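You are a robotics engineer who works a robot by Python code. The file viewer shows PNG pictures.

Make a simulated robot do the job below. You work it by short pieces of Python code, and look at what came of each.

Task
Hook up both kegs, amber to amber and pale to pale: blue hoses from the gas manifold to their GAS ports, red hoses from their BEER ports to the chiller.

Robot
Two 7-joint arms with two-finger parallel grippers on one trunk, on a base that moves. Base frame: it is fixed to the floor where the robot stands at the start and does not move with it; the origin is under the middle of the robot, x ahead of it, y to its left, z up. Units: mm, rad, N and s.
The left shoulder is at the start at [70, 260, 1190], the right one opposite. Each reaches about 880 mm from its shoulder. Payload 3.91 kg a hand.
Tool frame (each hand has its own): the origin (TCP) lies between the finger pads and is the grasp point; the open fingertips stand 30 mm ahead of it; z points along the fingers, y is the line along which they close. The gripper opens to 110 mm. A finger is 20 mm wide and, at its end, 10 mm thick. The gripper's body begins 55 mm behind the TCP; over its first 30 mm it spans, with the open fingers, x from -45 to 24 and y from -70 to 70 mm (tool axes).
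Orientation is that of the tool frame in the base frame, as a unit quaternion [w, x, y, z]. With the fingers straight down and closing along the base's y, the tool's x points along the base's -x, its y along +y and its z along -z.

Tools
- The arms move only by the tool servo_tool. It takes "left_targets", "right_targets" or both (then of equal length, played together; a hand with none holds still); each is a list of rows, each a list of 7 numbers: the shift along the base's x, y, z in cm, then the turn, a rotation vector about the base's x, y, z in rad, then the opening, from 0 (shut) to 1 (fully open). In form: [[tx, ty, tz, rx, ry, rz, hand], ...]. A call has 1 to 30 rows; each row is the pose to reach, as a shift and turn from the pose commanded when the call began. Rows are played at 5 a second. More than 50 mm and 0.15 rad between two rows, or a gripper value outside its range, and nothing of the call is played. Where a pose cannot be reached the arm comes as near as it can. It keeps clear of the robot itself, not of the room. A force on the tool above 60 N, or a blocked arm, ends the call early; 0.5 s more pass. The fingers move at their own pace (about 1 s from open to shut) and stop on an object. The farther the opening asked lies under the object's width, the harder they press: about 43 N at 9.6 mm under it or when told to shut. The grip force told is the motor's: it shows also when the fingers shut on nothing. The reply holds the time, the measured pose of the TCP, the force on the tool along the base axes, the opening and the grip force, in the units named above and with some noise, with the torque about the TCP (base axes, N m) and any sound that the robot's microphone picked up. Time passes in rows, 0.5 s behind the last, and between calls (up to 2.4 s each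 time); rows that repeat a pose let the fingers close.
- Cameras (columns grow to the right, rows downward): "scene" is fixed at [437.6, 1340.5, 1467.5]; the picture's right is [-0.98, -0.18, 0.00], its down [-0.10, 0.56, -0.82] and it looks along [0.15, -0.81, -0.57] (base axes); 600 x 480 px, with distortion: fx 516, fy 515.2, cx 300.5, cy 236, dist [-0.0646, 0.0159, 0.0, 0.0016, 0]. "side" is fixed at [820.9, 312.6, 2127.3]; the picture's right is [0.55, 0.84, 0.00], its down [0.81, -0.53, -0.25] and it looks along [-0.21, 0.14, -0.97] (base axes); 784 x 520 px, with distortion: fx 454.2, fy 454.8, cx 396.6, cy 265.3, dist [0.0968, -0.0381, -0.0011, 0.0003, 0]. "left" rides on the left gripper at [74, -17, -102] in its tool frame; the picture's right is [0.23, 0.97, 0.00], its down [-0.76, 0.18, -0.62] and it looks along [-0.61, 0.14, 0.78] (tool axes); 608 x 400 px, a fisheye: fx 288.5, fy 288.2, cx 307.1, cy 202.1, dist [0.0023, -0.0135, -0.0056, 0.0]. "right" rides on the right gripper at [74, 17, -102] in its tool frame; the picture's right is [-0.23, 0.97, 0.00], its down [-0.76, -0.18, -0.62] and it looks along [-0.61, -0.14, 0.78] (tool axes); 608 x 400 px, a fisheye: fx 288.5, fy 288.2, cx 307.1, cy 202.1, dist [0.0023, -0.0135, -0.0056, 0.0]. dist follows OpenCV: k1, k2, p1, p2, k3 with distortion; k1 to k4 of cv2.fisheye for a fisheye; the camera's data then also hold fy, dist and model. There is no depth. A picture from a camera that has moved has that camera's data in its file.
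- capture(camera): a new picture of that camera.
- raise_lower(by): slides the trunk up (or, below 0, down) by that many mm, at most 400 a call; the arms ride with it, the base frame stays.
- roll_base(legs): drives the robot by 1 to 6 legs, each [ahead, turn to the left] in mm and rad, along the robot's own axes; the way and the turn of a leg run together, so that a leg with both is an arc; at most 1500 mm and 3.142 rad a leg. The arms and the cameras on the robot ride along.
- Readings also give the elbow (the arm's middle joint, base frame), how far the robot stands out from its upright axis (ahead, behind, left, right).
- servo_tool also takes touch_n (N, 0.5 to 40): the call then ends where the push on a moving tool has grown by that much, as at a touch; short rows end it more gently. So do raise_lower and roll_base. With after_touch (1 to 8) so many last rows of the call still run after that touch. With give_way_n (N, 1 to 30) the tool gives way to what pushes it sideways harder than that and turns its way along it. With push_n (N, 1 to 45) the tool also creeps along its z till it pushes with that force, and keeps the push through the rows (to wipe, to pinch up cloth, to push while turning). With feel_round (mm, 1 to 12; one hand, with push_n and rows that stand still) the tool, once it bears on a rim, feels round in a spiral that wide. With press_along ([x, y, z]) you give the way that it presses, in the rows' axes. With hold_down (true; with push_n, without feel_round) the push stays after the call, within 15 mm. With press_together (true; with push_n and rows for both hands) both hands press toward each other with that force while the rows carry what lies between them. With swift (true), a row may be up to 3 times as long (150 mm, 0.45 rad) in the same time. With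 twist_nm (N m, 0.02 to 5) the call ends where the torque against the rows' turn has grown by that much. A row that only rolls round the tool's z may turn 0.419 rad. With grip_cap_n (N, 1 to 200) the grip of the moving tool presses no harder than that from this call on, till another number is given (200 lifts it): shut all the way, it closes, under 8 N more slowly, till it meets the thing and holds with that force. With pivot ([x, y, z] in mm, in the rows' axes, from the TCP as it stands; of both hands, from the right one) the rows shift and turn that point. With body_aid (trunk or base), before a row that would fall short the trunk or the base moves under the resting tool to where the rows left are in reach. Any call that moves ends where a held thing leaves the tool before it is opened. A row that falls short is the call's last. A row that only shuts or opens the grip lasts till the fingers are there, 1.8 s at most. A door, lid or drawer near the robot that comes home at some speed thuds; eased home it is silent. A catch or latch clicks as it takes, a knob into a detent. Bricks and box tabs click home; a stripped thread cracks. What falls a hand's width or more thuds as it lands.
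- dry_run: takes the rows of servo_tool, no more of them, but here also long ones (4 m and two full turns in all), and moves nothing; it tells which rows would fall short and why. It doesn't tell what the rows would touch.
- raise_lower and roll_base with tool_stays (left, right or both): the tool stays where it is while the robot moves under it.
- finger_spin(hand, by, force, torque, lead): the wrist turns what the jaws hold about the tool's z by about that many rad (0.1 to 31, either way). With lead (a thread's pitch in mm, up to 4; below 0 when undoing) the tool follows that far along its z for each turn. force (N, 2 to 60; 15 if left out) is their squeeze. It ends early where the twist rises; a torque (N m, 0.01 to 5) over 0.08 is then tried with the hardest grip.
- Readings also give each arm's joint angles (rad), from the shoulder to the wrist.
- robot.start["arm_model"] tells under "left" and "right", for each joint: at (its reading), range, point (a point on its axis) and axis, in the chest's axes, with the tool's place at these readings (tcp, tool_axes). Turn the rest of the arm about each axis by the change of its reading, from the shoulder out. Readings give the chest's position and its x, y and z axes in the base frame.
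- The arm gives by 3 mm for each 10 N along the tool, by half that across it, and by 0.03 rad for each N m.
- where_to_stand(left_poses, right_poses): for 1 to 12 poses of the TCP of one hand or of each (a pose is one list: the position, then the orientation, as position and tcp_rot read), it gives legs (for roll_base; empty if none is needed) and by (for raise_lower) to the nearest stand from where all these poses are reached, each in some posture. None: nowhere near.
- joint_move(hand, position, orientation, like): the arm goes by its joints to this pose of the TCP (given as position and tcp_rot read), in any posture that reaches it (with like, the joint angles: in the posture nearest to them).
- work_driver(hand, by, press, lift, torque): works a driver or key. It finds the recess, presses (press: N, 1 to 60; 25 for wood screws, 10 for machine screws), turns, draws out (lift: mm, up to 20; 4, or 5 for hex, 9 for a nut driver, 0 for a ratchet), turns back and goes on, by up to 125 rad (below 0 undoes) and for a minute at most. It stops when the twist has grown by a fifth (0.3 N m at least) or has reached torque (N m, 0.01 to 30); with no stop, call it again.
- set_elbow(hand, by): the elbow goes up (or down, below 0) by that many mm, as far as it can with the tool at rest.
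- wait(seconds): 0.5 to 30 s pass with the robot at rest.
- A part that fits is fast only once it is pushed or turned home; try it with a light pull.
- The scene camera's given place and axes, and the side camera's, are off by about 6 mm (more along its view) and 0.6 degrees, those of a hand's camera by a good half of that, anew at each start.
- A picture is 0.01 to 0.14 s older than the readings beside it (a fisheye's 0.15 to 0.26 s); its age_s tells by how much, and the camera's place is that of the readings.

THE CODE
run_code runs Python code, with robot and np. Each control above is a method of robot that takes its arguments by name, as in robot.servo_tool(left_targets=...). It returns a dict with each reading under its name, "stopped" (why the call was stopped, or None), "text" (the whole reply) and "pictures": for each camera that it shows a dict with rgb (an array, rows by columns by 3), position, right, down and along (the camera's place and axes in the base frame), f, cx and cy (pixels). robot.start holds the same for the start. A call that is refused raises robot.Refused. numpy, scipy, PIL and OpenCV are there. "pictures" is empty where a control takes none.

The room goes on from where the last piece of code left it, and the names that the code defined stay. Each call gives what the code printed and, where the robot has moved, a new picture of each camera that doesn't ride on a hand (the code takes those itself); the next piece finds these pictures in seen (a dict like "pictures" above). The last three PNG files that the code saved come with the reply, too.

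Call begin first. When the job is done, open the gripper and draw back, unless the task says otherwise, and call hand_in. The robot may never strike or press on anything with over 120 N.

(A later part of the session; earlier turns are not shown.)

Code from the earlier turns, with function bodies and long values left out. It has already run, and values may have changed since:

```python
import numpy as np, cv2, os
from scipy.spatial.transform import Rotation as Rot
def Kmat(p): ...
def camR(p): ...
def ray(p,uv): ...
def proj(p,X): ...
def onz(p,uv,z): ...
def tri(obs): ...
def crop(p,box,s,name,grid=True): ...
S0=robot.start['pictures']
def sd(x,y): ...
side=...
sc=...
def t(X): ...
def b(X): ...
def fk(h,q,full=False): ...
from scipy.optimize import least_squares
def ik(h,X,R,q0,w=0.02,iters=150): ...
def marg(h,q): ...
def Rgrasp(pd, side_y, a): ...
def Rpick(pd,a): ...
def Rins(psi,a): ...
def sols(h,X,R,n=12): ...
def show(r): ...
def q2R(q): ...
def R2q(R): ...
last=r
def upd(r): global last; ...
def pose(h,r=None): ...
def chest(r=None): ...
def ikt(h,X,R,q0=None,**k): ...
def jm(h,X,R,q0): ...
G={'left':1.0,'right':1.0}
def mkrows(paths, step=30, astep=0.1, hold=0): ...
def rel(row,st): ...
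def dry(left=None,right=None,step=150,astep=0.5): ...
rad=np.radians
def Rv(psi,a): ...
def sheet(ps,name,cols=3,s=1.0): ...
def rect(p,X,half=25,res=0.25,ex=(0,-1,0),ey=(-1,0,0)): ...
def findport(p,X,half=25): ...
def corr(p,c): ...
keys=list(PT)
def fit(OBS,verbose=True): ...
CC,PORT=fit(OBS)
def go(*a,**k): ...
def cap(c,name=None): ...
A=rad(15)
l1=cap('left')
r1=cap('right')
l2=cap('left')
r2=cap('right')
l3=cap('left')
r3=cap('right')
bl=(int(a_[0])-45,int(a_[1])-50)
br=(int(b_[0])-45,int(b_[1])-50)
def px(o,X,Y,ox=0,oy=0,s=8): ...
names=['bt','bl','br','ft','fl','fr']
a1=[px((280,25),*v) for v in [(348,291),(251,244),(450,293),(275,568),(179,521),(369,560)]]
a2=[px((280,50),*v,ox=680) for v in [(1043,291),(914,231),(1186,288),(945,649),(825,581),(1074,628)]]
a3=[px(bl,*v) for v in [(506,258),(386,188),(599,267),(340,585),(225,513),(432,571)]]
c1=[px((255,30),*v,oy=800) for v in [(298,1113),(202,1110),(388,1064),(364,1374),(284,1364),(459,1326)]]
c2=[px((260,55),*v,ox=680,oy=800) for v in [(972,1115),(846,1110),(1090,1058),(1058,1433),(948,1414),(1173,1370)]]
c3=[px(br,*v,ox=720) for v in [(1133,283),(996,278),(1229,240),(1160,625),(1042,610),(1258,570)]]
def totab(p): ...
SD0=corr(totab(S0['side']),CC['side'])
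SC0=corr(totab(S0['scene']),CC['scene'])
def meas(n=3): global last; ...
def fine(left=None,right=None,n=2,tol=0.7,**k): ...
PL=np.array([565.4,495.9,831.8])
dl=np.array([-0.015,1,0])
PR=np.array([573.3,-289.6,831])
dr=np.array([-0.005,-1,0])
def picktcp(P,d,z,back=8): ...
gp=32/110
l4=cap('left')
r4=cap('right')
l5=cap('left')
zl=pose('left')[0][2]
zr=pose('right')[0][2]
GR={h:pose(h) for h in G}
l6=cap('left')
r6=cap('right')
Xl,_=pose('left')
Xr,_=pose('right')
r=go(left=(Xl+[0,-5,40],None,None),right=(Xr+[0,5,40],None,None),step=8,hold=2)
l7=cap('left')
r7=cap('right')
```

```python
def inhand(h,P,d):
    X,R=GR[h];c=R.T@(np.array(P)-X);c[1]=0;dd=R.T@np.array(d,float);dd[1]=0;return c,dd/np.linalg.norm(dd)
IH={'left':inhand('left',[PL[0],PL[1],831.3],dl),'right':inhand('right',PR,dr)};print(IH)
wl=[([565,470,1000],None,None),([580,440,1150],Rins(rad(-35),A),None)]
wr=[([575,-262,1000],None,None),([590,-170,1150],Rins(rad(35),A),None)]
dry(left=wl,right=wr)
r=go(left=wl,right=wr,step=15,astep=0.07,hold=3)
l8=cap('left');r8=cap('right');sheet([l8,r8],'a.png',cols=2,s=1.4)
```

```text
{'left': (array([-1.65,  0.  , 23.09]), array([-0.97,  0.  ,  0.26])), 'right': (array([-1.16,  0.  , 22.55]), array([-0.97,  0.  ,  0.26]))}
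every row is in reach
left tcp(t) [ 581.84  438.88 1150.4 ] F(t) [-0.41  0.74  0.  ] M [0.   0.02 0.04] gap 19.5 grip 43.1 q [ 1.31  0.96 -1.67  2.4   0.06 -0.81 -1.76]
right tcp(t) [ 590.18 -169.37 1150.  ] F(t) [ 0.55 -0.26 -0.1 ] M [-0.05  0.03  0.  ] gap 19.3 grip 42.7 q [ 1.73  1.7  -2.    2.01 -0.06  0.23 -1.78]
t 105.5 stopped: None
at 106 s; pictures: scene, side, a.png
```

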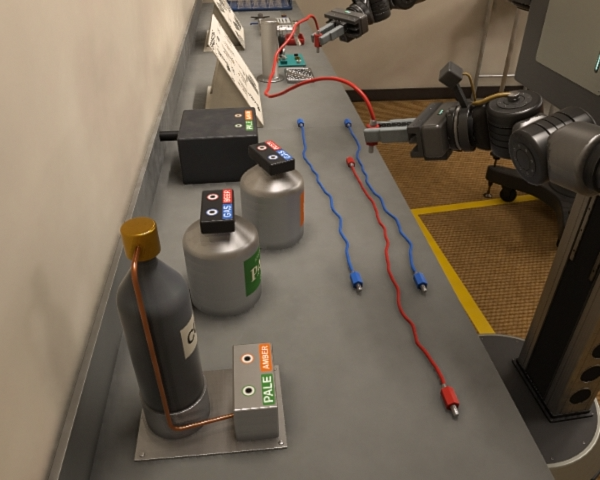

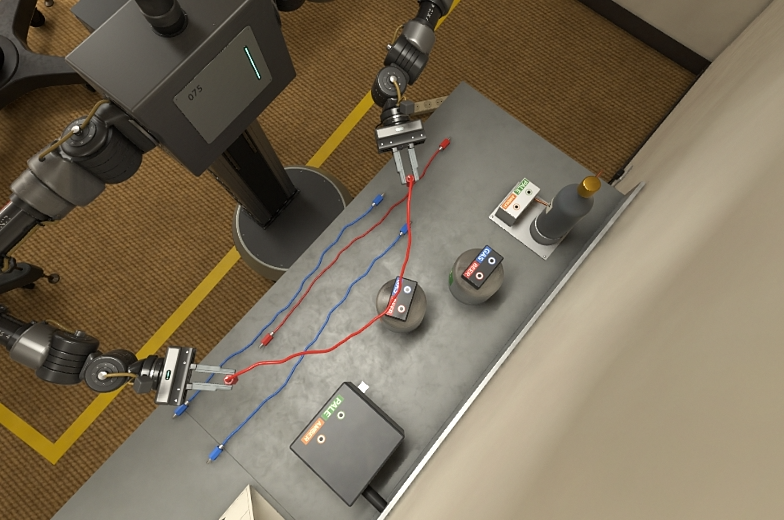

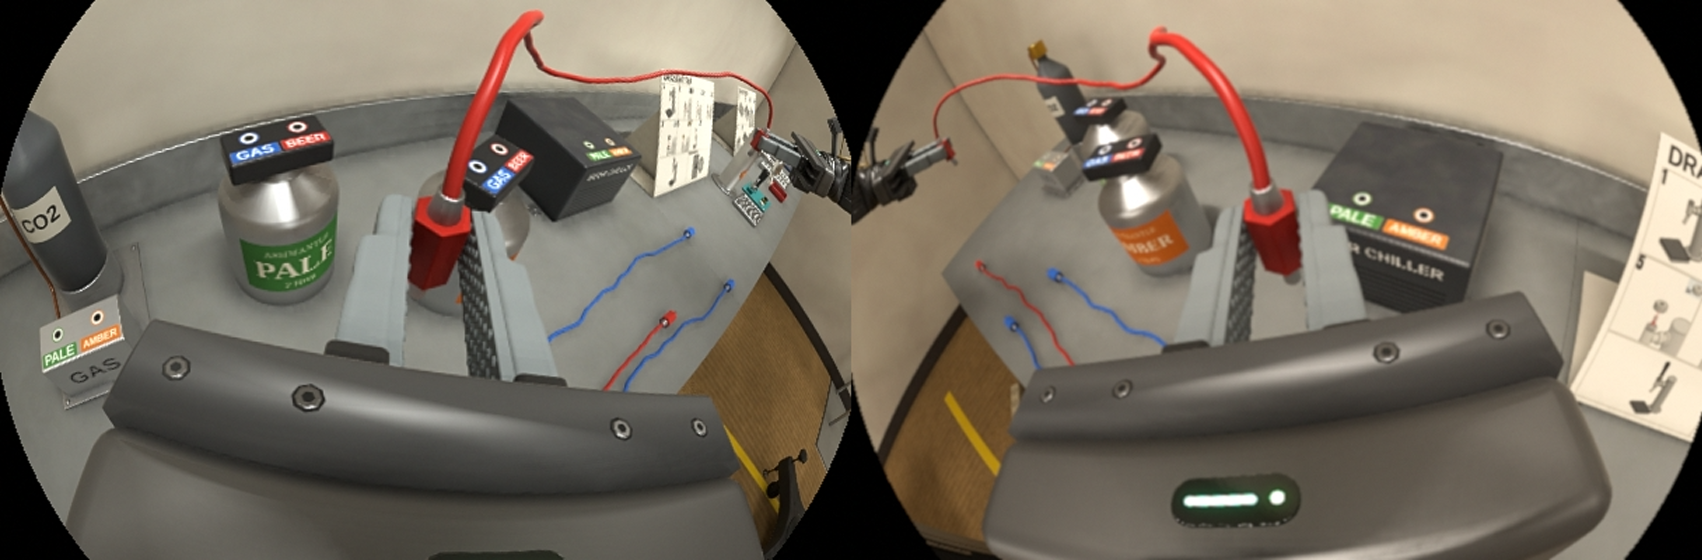

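```python
PIN=15.5
def plugpts(c,d,y):
    d=np.array(d);y=np.array(y)-d*(np.array(y)@d);y/=np.linalg.norm(y);n=np.cross(d,y)
    ring=lambda s,r,k,o=0:np.array([c+d*s+r*(np.cos(a)*n+np.sin(a)*y) for a in o+np.arange(k)*2*np.pi/k])
    return ring(-15,10.45,6),ring(15,10.45,6),ring(15+PIN,3.8,16)
def plugw(h,r=None):
    X,R=pose(h,r);c,d=IH[h];return X+R@c,R@d,R[:,1]
def overlay(p,c,d,y,half=45,s=6,pts=()):
    u0=proj(p,c)[0];x0=max(int(u0[0]-half),0);y0=max(int(u0[1]-half),0)
    im=crop(p,(x0,y0,x0+2*half,y0+2*half),s,None)
    f=lambda X:np.round((proj(p,X)-[x0,y0]+.5)*s-.5).astype(np.int32)
    a,b_,t_=plugpts(c,d,y)
    for v in np.r_[f(a),f(b_)]:cv2.circle(im,tuple(map(int,v)),2,(0,255,0),-1)
    for v in f(t_):cv2.circle(im,tuple(map(int,v)),1,(0,255,255),-1)
    for X in pts:cv2.drawMarker(im,tuple(map(int,f(X)[0])),(255,0,255),0,8,1)
    return im
def instcp(h,port,psi,up):
    # TCP pose that sets the plug vertical with the pin's tip 'up' mm over the port
    c,d=IH[h];a=np.arctan2(d[2],-d[0]);R=Rins(rad(psi),a)
    return np.array(port)+[0,0,up+15+PIN]-R@c,R,None
wl=[instcp('left',PORT['pB'],-20,90)];wr=[instcp('right',PORT['cP'],15,140)]
dry(left=wl+[instcp('left',PORT['pB'],-20,-20)],right=wr+[instcp('right',PORT['cP'],15,-20)])
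r=go(left=wl,right=wr,step=15,astep=0.07,hold=2)
r=go(left=instcp('left',PORT['pB'],-20,30),right=instcp('right',PORT['cP'],15,60),step=10,hold=2)
meas(3)
l9=cap('left');r9=cap('right')
sheet([l9,r9],'b.png',cols=2,s=1.4)
meas(3)
sheet([overlay(l9,*plugw('left'),half=60,s=7,pts=[PORT['pB'],PORT['pG']]),overlay(r9,*plugw('right'),half=60,s=7,pts=[PORT['cP']])],'a.png',cols=2)
```

```text
every row is in reach
!! off left [ 0.53  0.7  -3.34] 0.002
left tcp(t) [ 841.    397.58 1145.3 ] F(t) [0.36 0.52 0.1 ] M [0.02 0.   0.  ] gap 19.5 grip 43.3 q [ 1.38  0.46 -1.6   1.47 -0.07 -0.63 -1.58]
right tcp(t) [ 797.97  -92.45 1128.9 ] F(t) [ 0.49 -0.46 -0.2 ] M [-0.03  0.04 -0.03] gap 19.3 grip 43.1 q [ 1.58  1.06 -2.03  1.66  0.18 -0.36 -1.51]
t 110.8 stopped: None
!! off left [-2.54  0.14  3.46] 0.002
!! off right [-1.84  2.08  1.42] 0.005
left tcp(t) [ 837.92  397.02 1092.1 ] F(t) [-0.68 -0.53 -1.2 ] M [-0.02  0.03  0.04] gap 19.5 grip 43.6 q [ 1.29  0.43 -1.66  1.41  0.07 -0.59 -1.65]
right tcp(t) [ 796.51  -88.49 1050.3 ] F(t) [-0.97 -1.18  0.5 ] M [ 0.01  0.   -0.02] gap 19.3 grip 42.9 q [ 1.37  0.99 -2.04  1.53  0.39 -0.34 -1.57]
t 113.2 stopped: None
at 117 s; pictures: scene, side, b.png, a.png
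```

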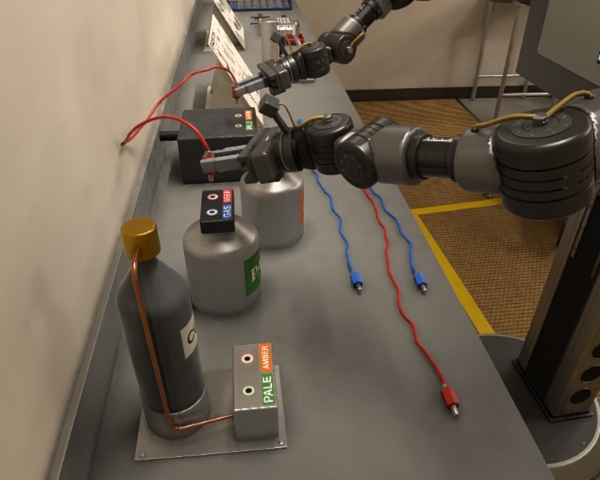

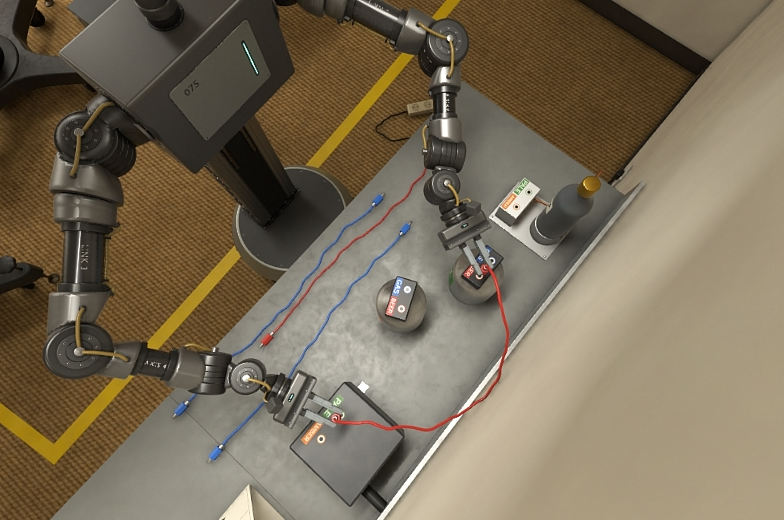

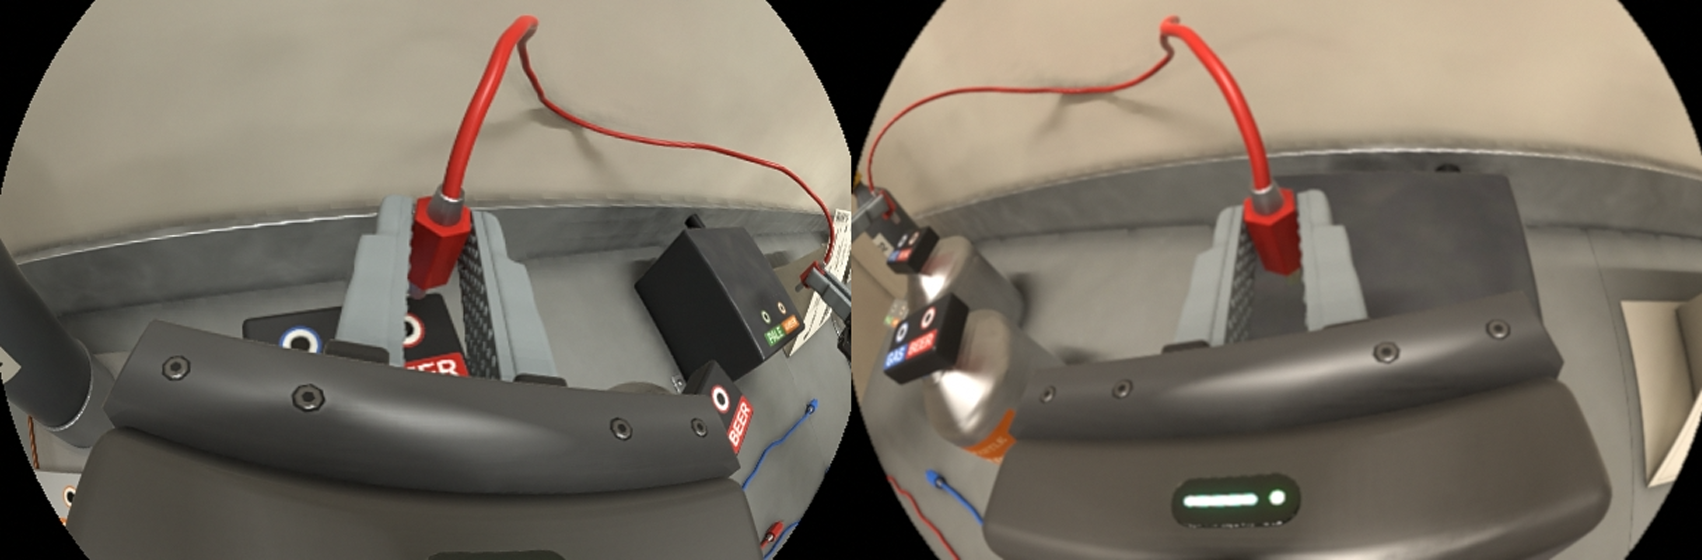

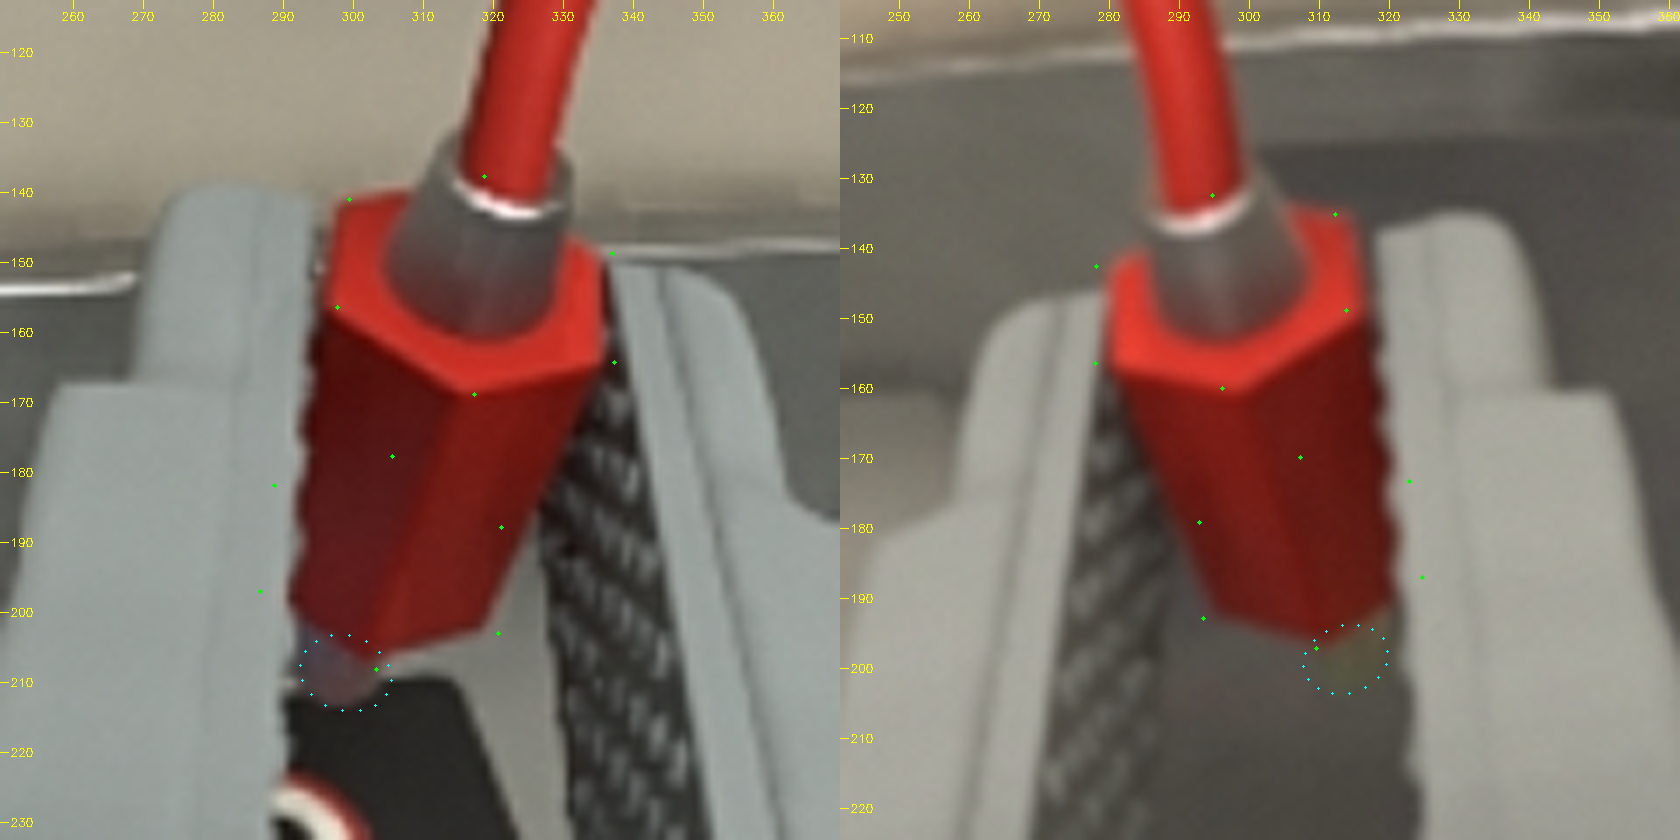

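```python
fine(left=instcp('left',PORT['pB'],-20,14),right=instcp('right',PORT['cP'],15,14),n=3)
def ringpts(P,r=4.3,k=8):return [P+r*np.array([np.cos(a),np.sin(a),0]) for a in np.arange(k)*2*np.pi/k]
def look(hs,ports,name='a.png'):
    pw={h:plugw(h) for h in hs};ims=[]
    for h,k in zip(hs,ports):
        c,d,y=pw[h];print(h,'tip-port',c+d*(15+PIN)-PORT[k],'dir',d)
        p=cap(h);ims.append(overlay(p,c+0,d,y,half=66,s=6,pts=[x for kk in PORT for x in ringpts(PORT[kk]) if np.linalg.norm(PORT[kk]-c)<100]))
    sheet(ims,name,cols=2)
    p=cap('scene');sheet([overlay(p,*pw[h],half=30,s=10,pts=[PORT[k]]) for h,k in zip(hs,ports)],'b.png',cols=2)
look(['left','right'],['pB','cP'])
```

```text
fine left [-1.13  1.43  0.89] [-2.47  1.45  1.23]
fine right [ 0.03 -1.17  0.02] [ 2.61 -1.52 -3.13]
left tip-port [-1.17  1.36 14.88] dir [-0. -0. -1.]
right tip-port [ 0.1  -1.14 14.06] dir [ 0.  0. -1.]
at 126 s; pictures: scene, side, a.png, b.png
```

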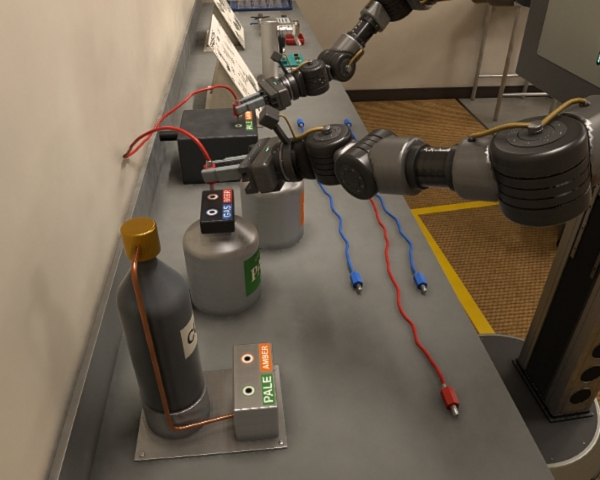

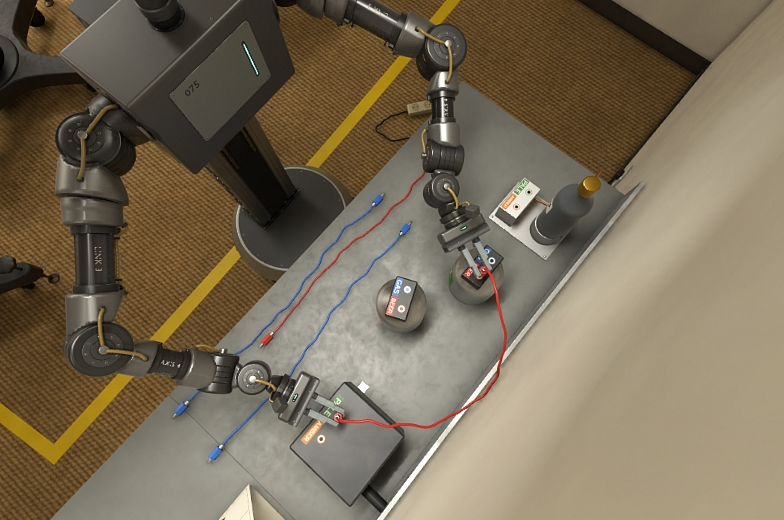

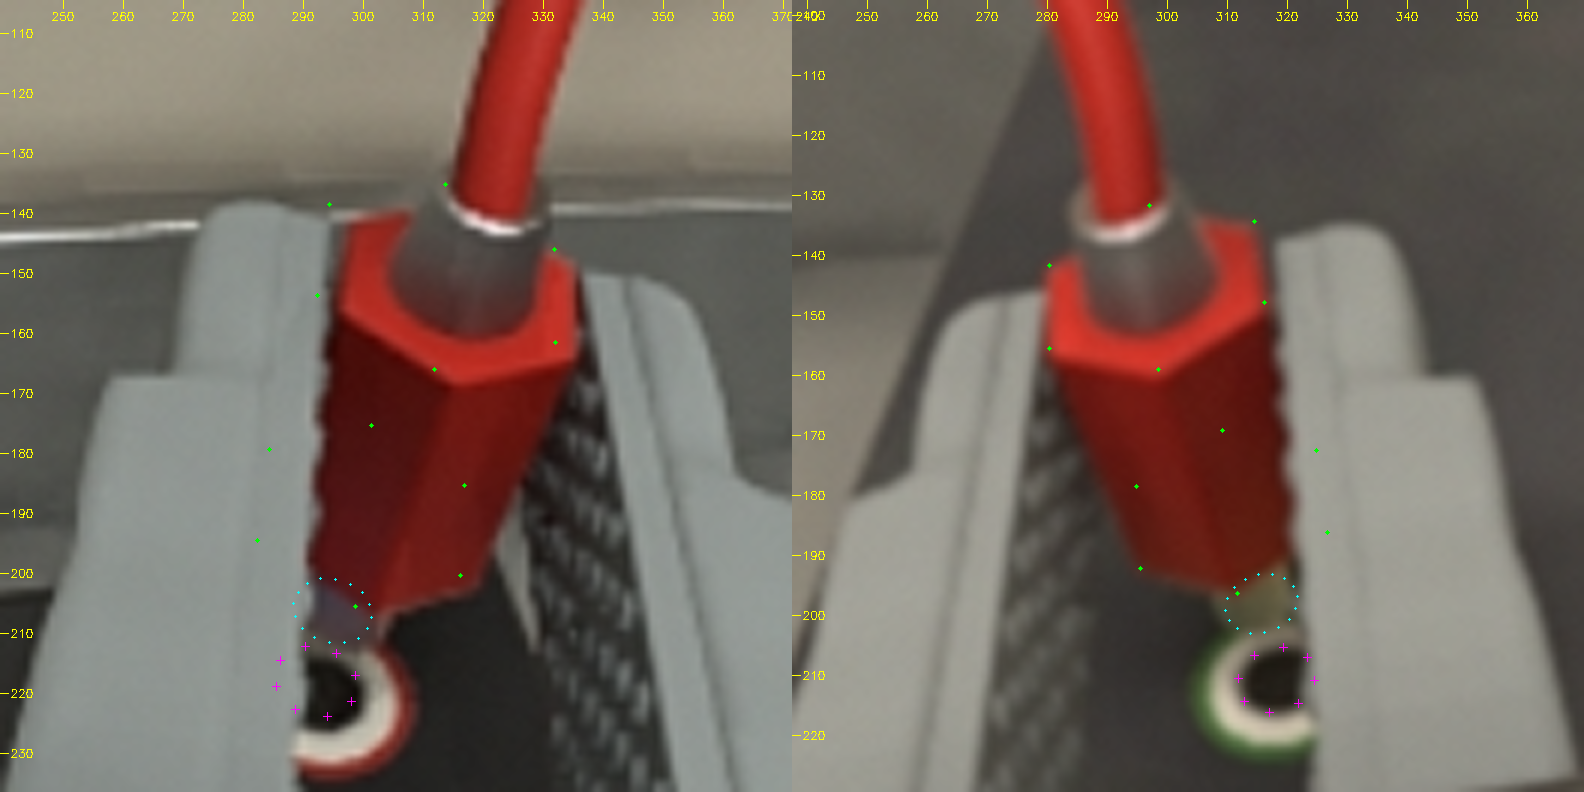

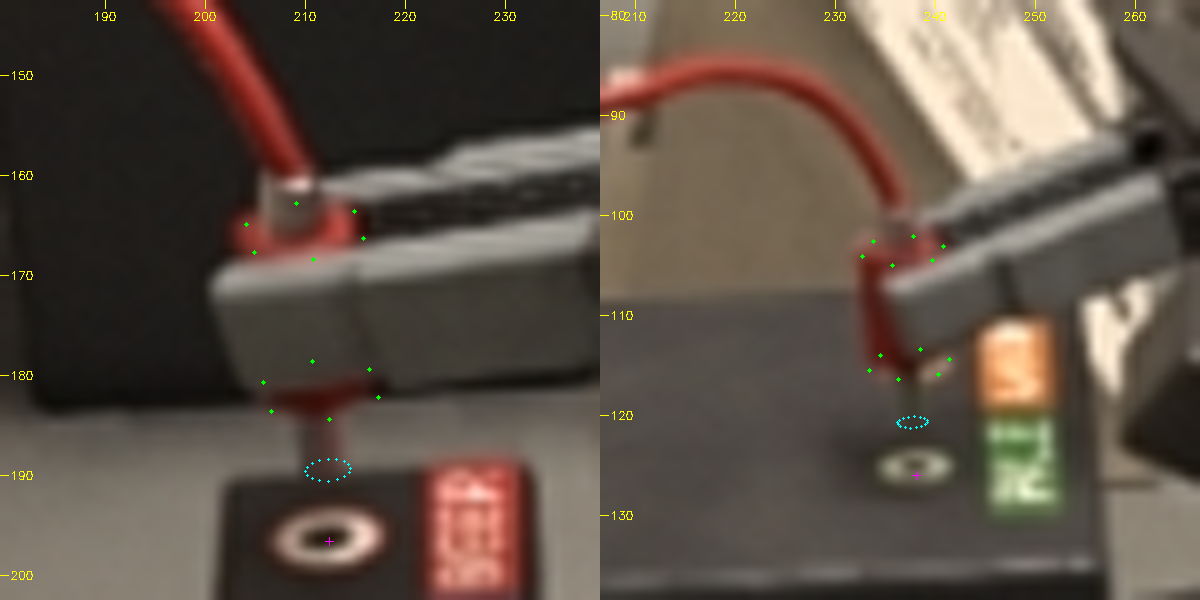

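```python
def extra(r): return [l for l in r['text'].split('\n') if not any(l.startswith(s) for s in ('t:','left_','right_','trunk travel','robot x','stands out','chest ','left joints','right joints'))]
def rmove(h,d,step=2,g=None,hold=0,**kw):
    d=np.array(d,float);n=max(1,int(np.ceil(np.linalg.norm(d)/step)))
    if g is not None:G[h]=g
    rows=[[float(v) for v in b(d)*k/n/10]+[0,0,0,G[h]] for k in list(range(1,n+1))+[n]*hold]
    r=upd(robot.servo_tool(**{h+'_targets':rows},**kw));e=extra(r)
    if e:print('>>',e)
    return r
def st(h,k):
    c,d,y=plugw(h);print(h,'tip-port',c+d*(15+PIN)-PORT[k],'F',t(last[h+'_contact_force']),'M',t(last[h+'_moment']),'gap',last[h+'_finger_gap'])
rmove('left',[1.0,-0.5,-9]);st('left','pB')
rmove('left',[0,0,-14],step=1,touch_n=4);st('left','pB')
meas(2);st('left','pB')
look(['left'],['pB'])
```

```text
left tip-port [-0.41  0.07  4.08] F [ 0.21 -2.14 -0.2 ] M [0.03 0.   0.02] gap 19.5
>> ["stopped in row 9 (left hand): the force on the tool changed by as much as was asked; the commanded pose now lies on the row's line, as far along as the tool got"]
left tip-port [-1.6   0.61 -1.92] F [-0.78  0.54 -0.4 ] M [0.04 0.06 0.03] gap 19.5
left tip-port [-1.6   0.59 -1.92] F [-1.42  1.04 -0.15] M [ 0.06  0.08 -0.03] gap 19.5
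left tip-port [-1.6   0.59 -1.92] dir [-0.  0. -1.]
at 130 s; pictures: scene, side, a.png, b.png
```

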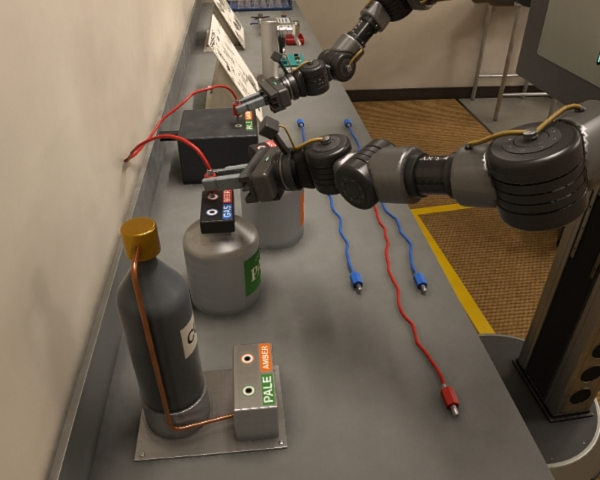

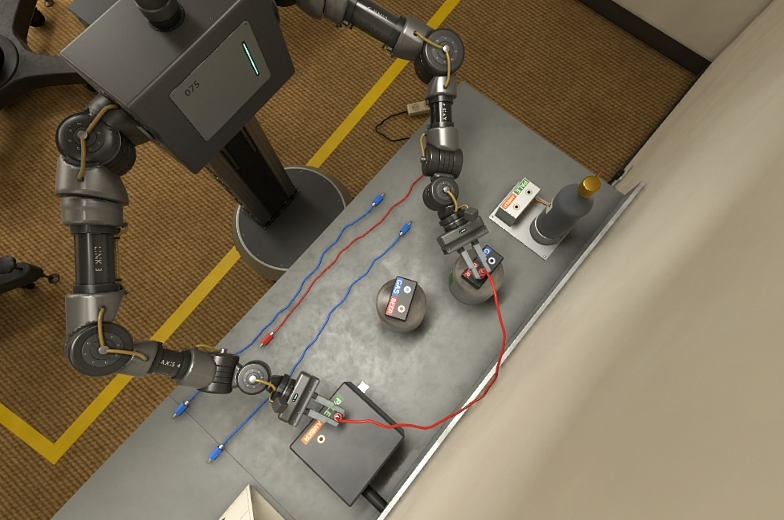

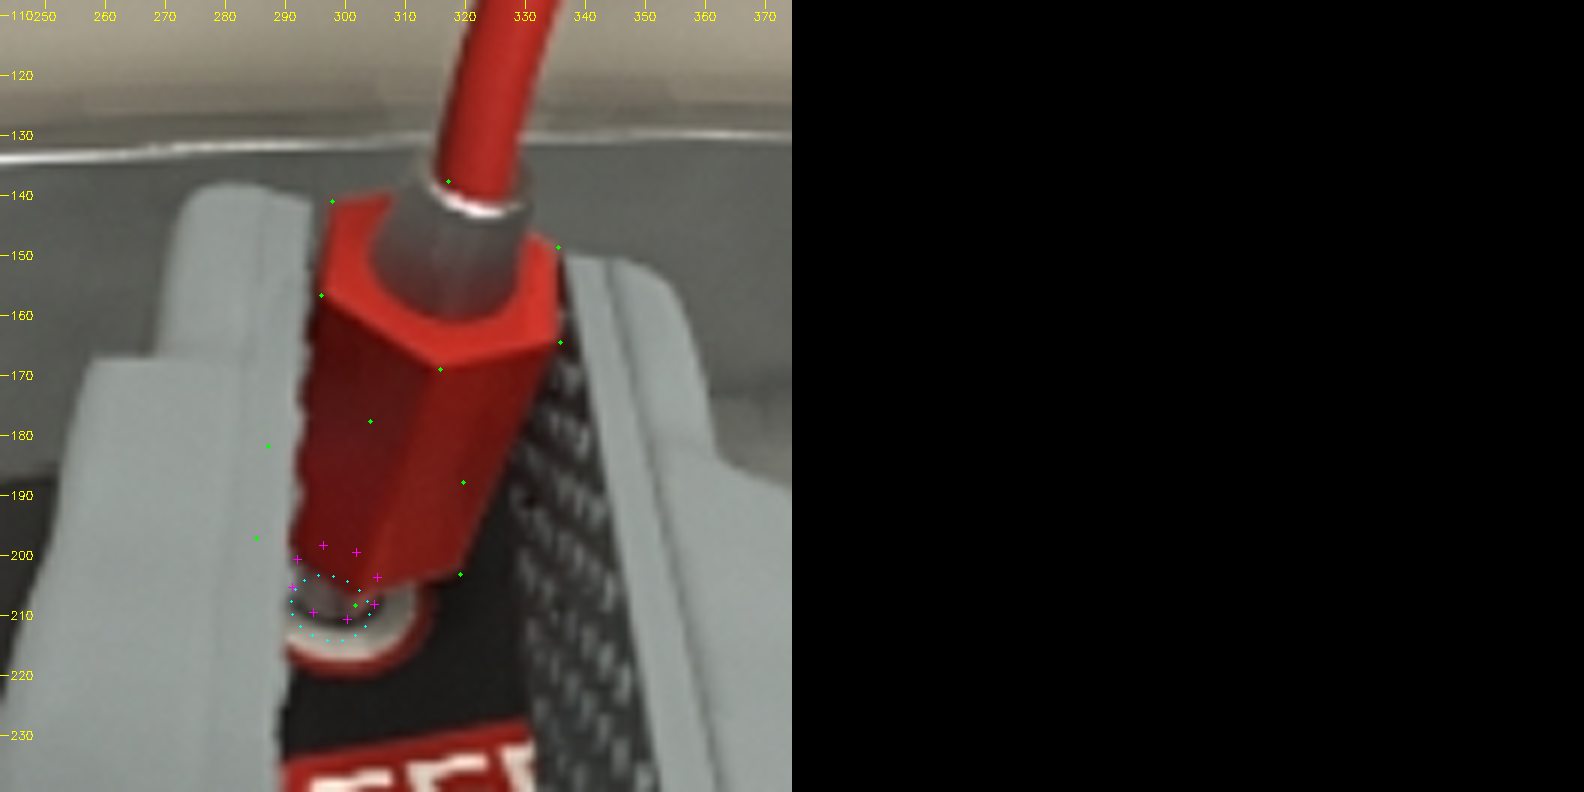

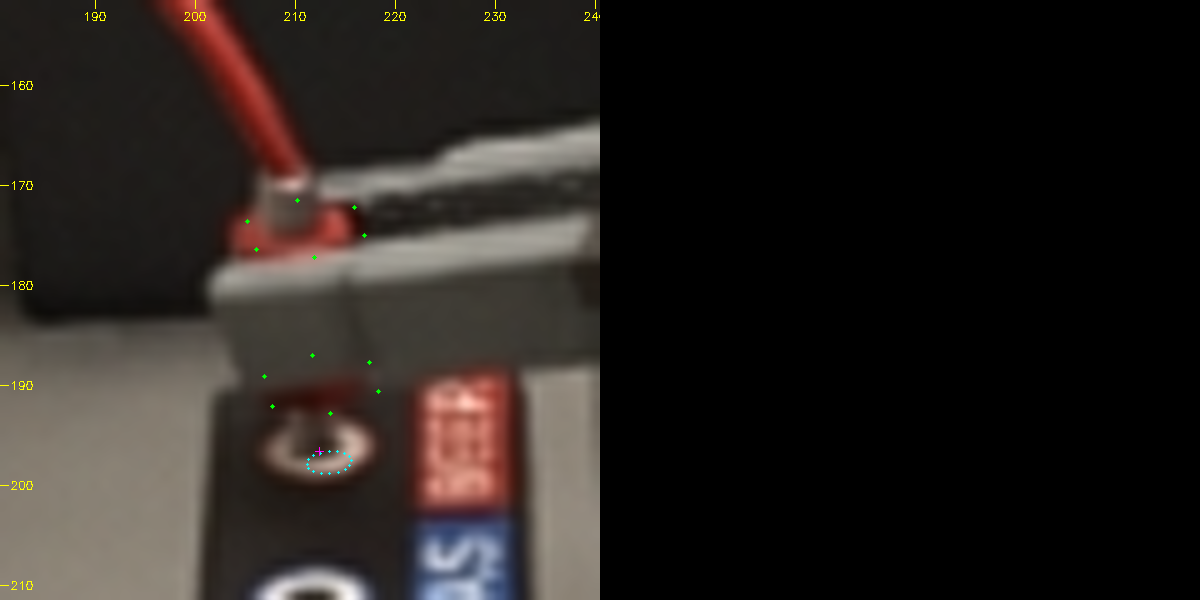

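```python
rmove('left',[-0.3,0.3,-14],step=0.6,touch_n=12);st('left','pB')
meas(2);st('left','pB')
look(['left'],['pB'])
```

```text
left tip-port [-0.94  0.11 -8.53] F [-2.61  1.07  9.2 ] M [-0.   -0.12  0.01] gap 19.5
left tip-port [-0.87  0.12 -8.6 ] F [-3.09  2.09 10.1 ] M [ 0.03 -0.11  0.04] gap 19.5
left tip-port [-0.87  0.12 -8.6 ] dir [ 0.01 -0.01 -1.  ]
at 136 s; pictures: scene, side, a.png, b.png
```

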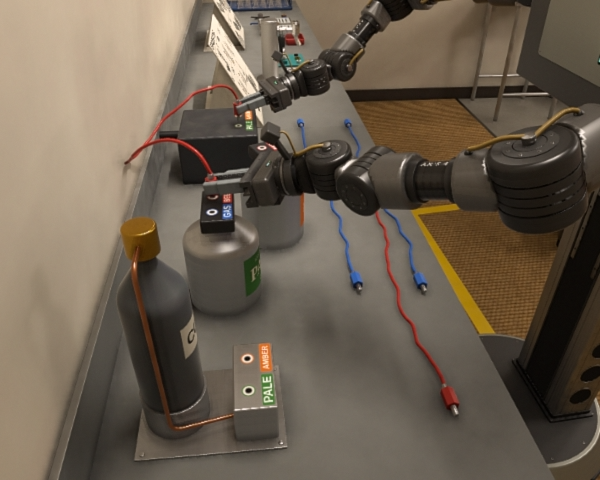

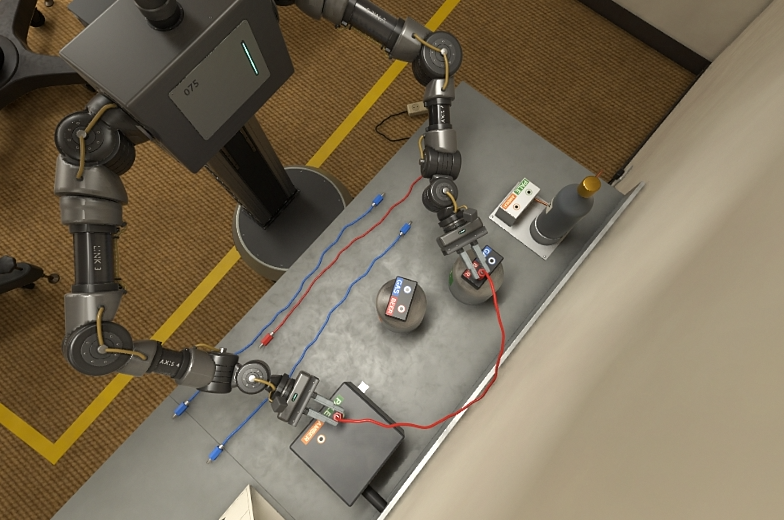

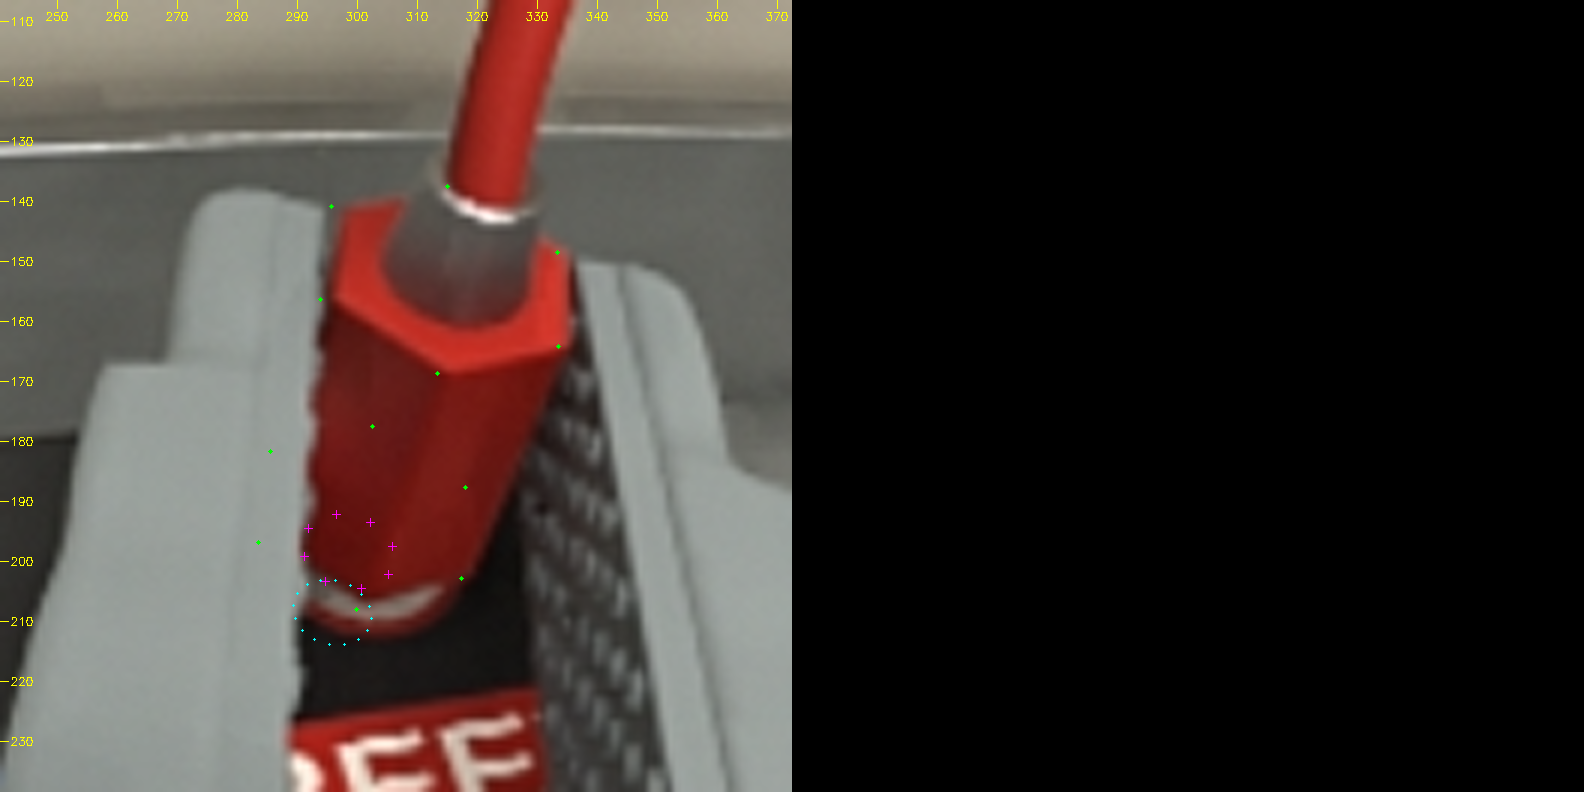

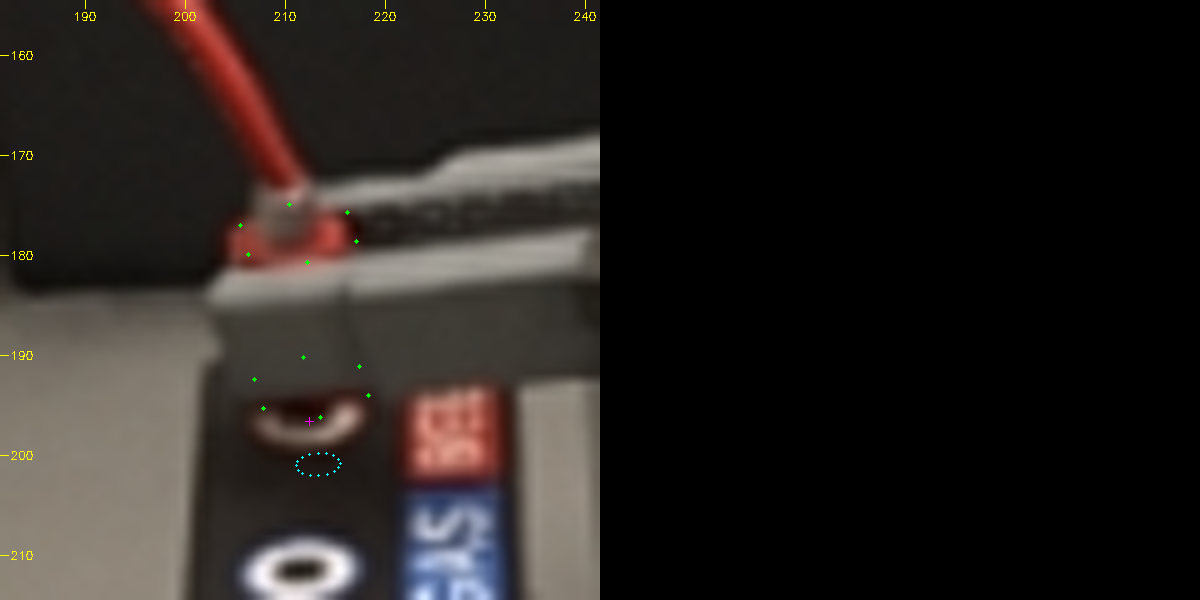

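```python
for i in range(6):
    r=rmove('left',[-0.2,0.1,-2.5],step=0.5,touch_n=12,hold=2);st('left','pB')
    if t(last['left_contact_force'])[2]>26 or 'click' in r['text']:break
look(['left'],['pB'])
```

```text
left tip-port [ -0.27   0.71 -10.94] F [-2.99  1.91 12.2 ] M [-0.02 -0.19  0.01] gap 19.5
left tip-port [ -0.25  -0.54 -10.67] F [ 0.26  2.32 15.7 ] M [-0.03 -0.29  0.03] gap 19.5
>> ['heard: snap']
left tip-port [ -0.63  -0.53 -15.97] F [-0.09  1.48 11.1 ] M [-0.05 -0.24  0.04] gap 19.5
left tip-port [ -0.6   -0.45 -16.01] F [-0.63  1.43 16.2 ] M [-0.   -0.22  0.02] gap 19.5
left tip-port [ -0.6   -0.44 -16.01] F [-2.85  1.66 19.8 ] M [ 0.02 -0.16  0.02] gap 19.5
left tip-port [ -0.66  -0.55 -16.04] F [ 0.46  1.22 24.6 ] M [ 0.   -0.27  0.01] gap 19.5
left tip-port [ -0.66  -0.55 -16.04] dir [ 0.02 -0.01 -1.  ]
at 147 s; pictures: scene, side, a.png, b.png
```

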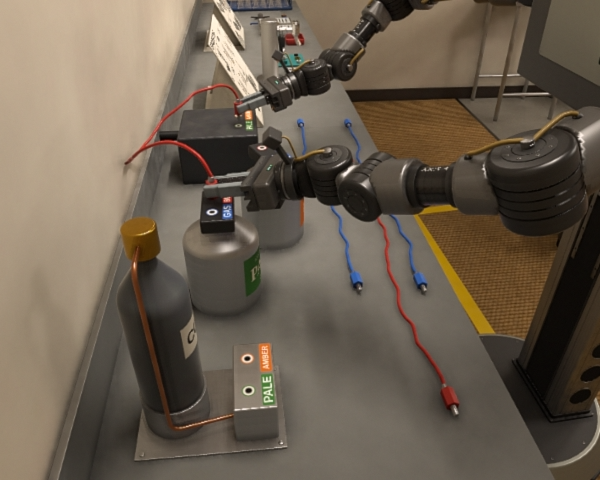

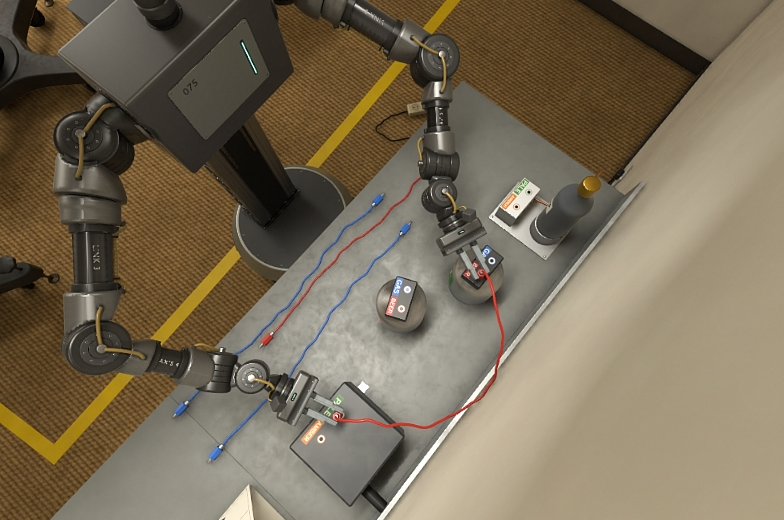

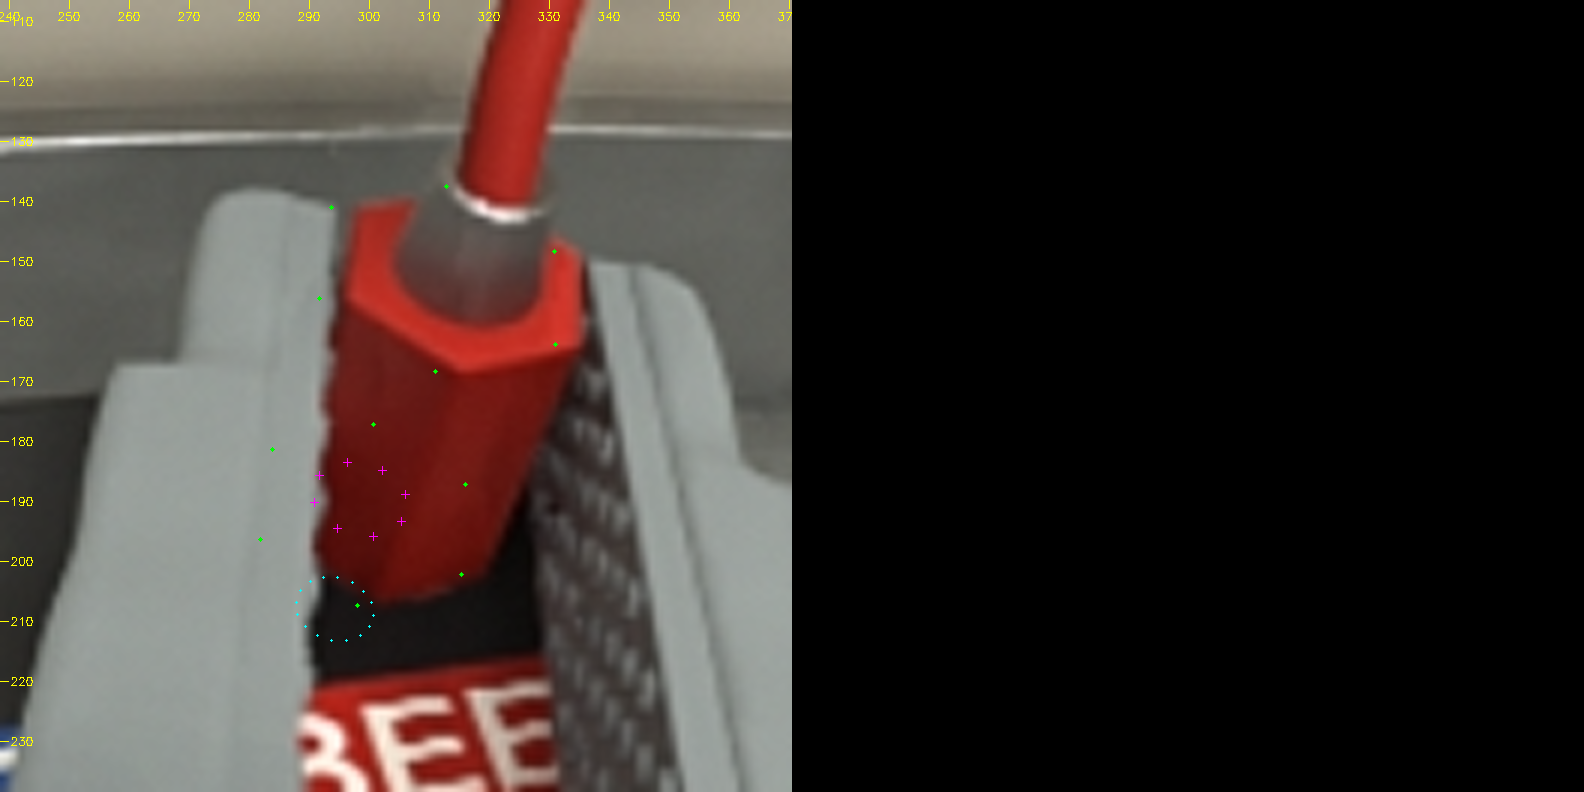

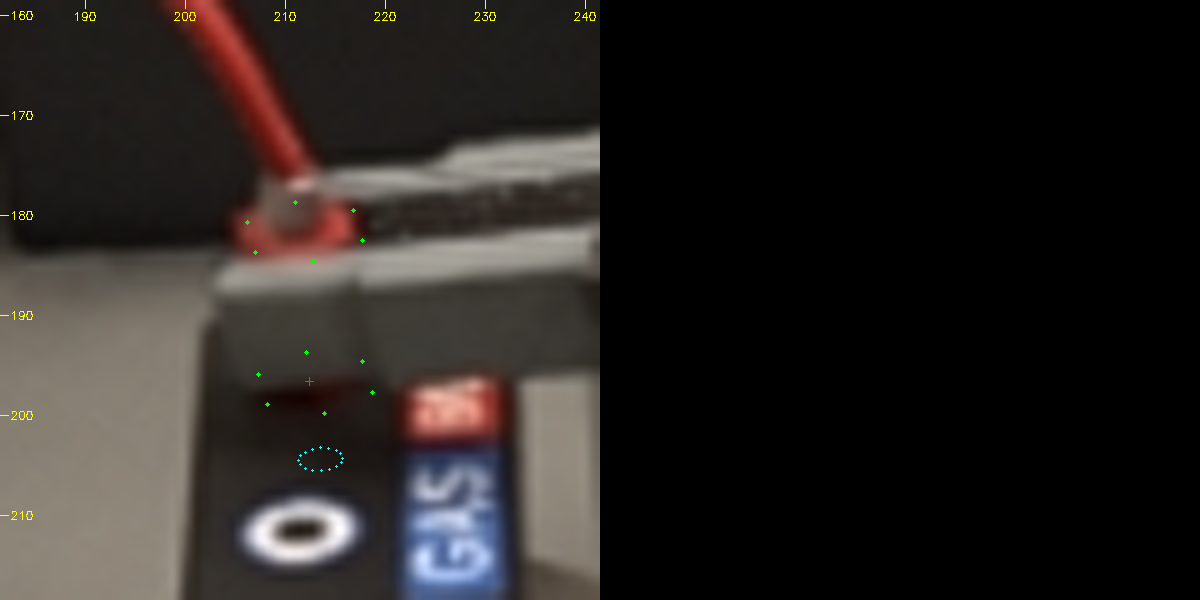

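```python
def Fv(h): return t(last[h+'_contact_force'])
def depth(h,k):
    c,d,y=plugw(h);return PORT[k][2]-(c+d*(15+PIN))[2]
def tozf(h,k,f,n=6,tol=1.0):
    for i in range(n):
        F=Fv(h)
        if abs(F[2]-f)<tol and np.abs(F[:2]).max()<2:break
        rmove(h,[np.clip(F[0]*.15,-.6,.6),np.clip(F[1]*.15,-.6,.6),np.clip((F[2]-f)/2.4,-3,8)],step=1,hold=3)
        if depth(h,k)<13:break
    st(h,k)
tozf('left','pB',0);tozf('left','pB',-4);tozf('left','pB',0)
rmove('right',[0,0.6,-9]);st('right','cP')
rmove('right',[0,0,-12],step=1,touch_n=4,hold=2);st('right','cP')
look(['right'],['cP'])
```

```text
left tip-port [ -0.68  -0.37 -16.02] F [ 0.37 -1.25 -0.4 ] M [-0.04 -0.09 -0.04] gap 19.5
left tip-port [ -0.76   0.7  -14.38] F [-1.12 -0.61 -3.  ] M [ 0.02  0.1  -0.03] gap 19.5
left tip-port [ -0.82   0.6  -14.38] F [ 0.66 -0.61 -0.2 ] M [-0.02  0.05  0.  ] gap 19.5
right tip-port [-0.4  -0.6   3.87] F [ 0.2  -0.37 -1.2 ] M [ 0.    0.05 -0.02] gap 19.3
>> ["stopped in row 11 (right hand): the force on the tool changed by as much as was asked; the commanded pose now lies on the row's line, as far along as the tool got"]
right tip-port [-0.68 -1.29 -3.11] F [ 0.04 -0.95  0.4 ] M [-0.05  0.03 -0.03] gap 19.3
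right tip-port [-0.68 -1.29 -3.11] dir [ 0.  0. -1.]
at 165 s; pictures: scene, side, a.png, b.png
```

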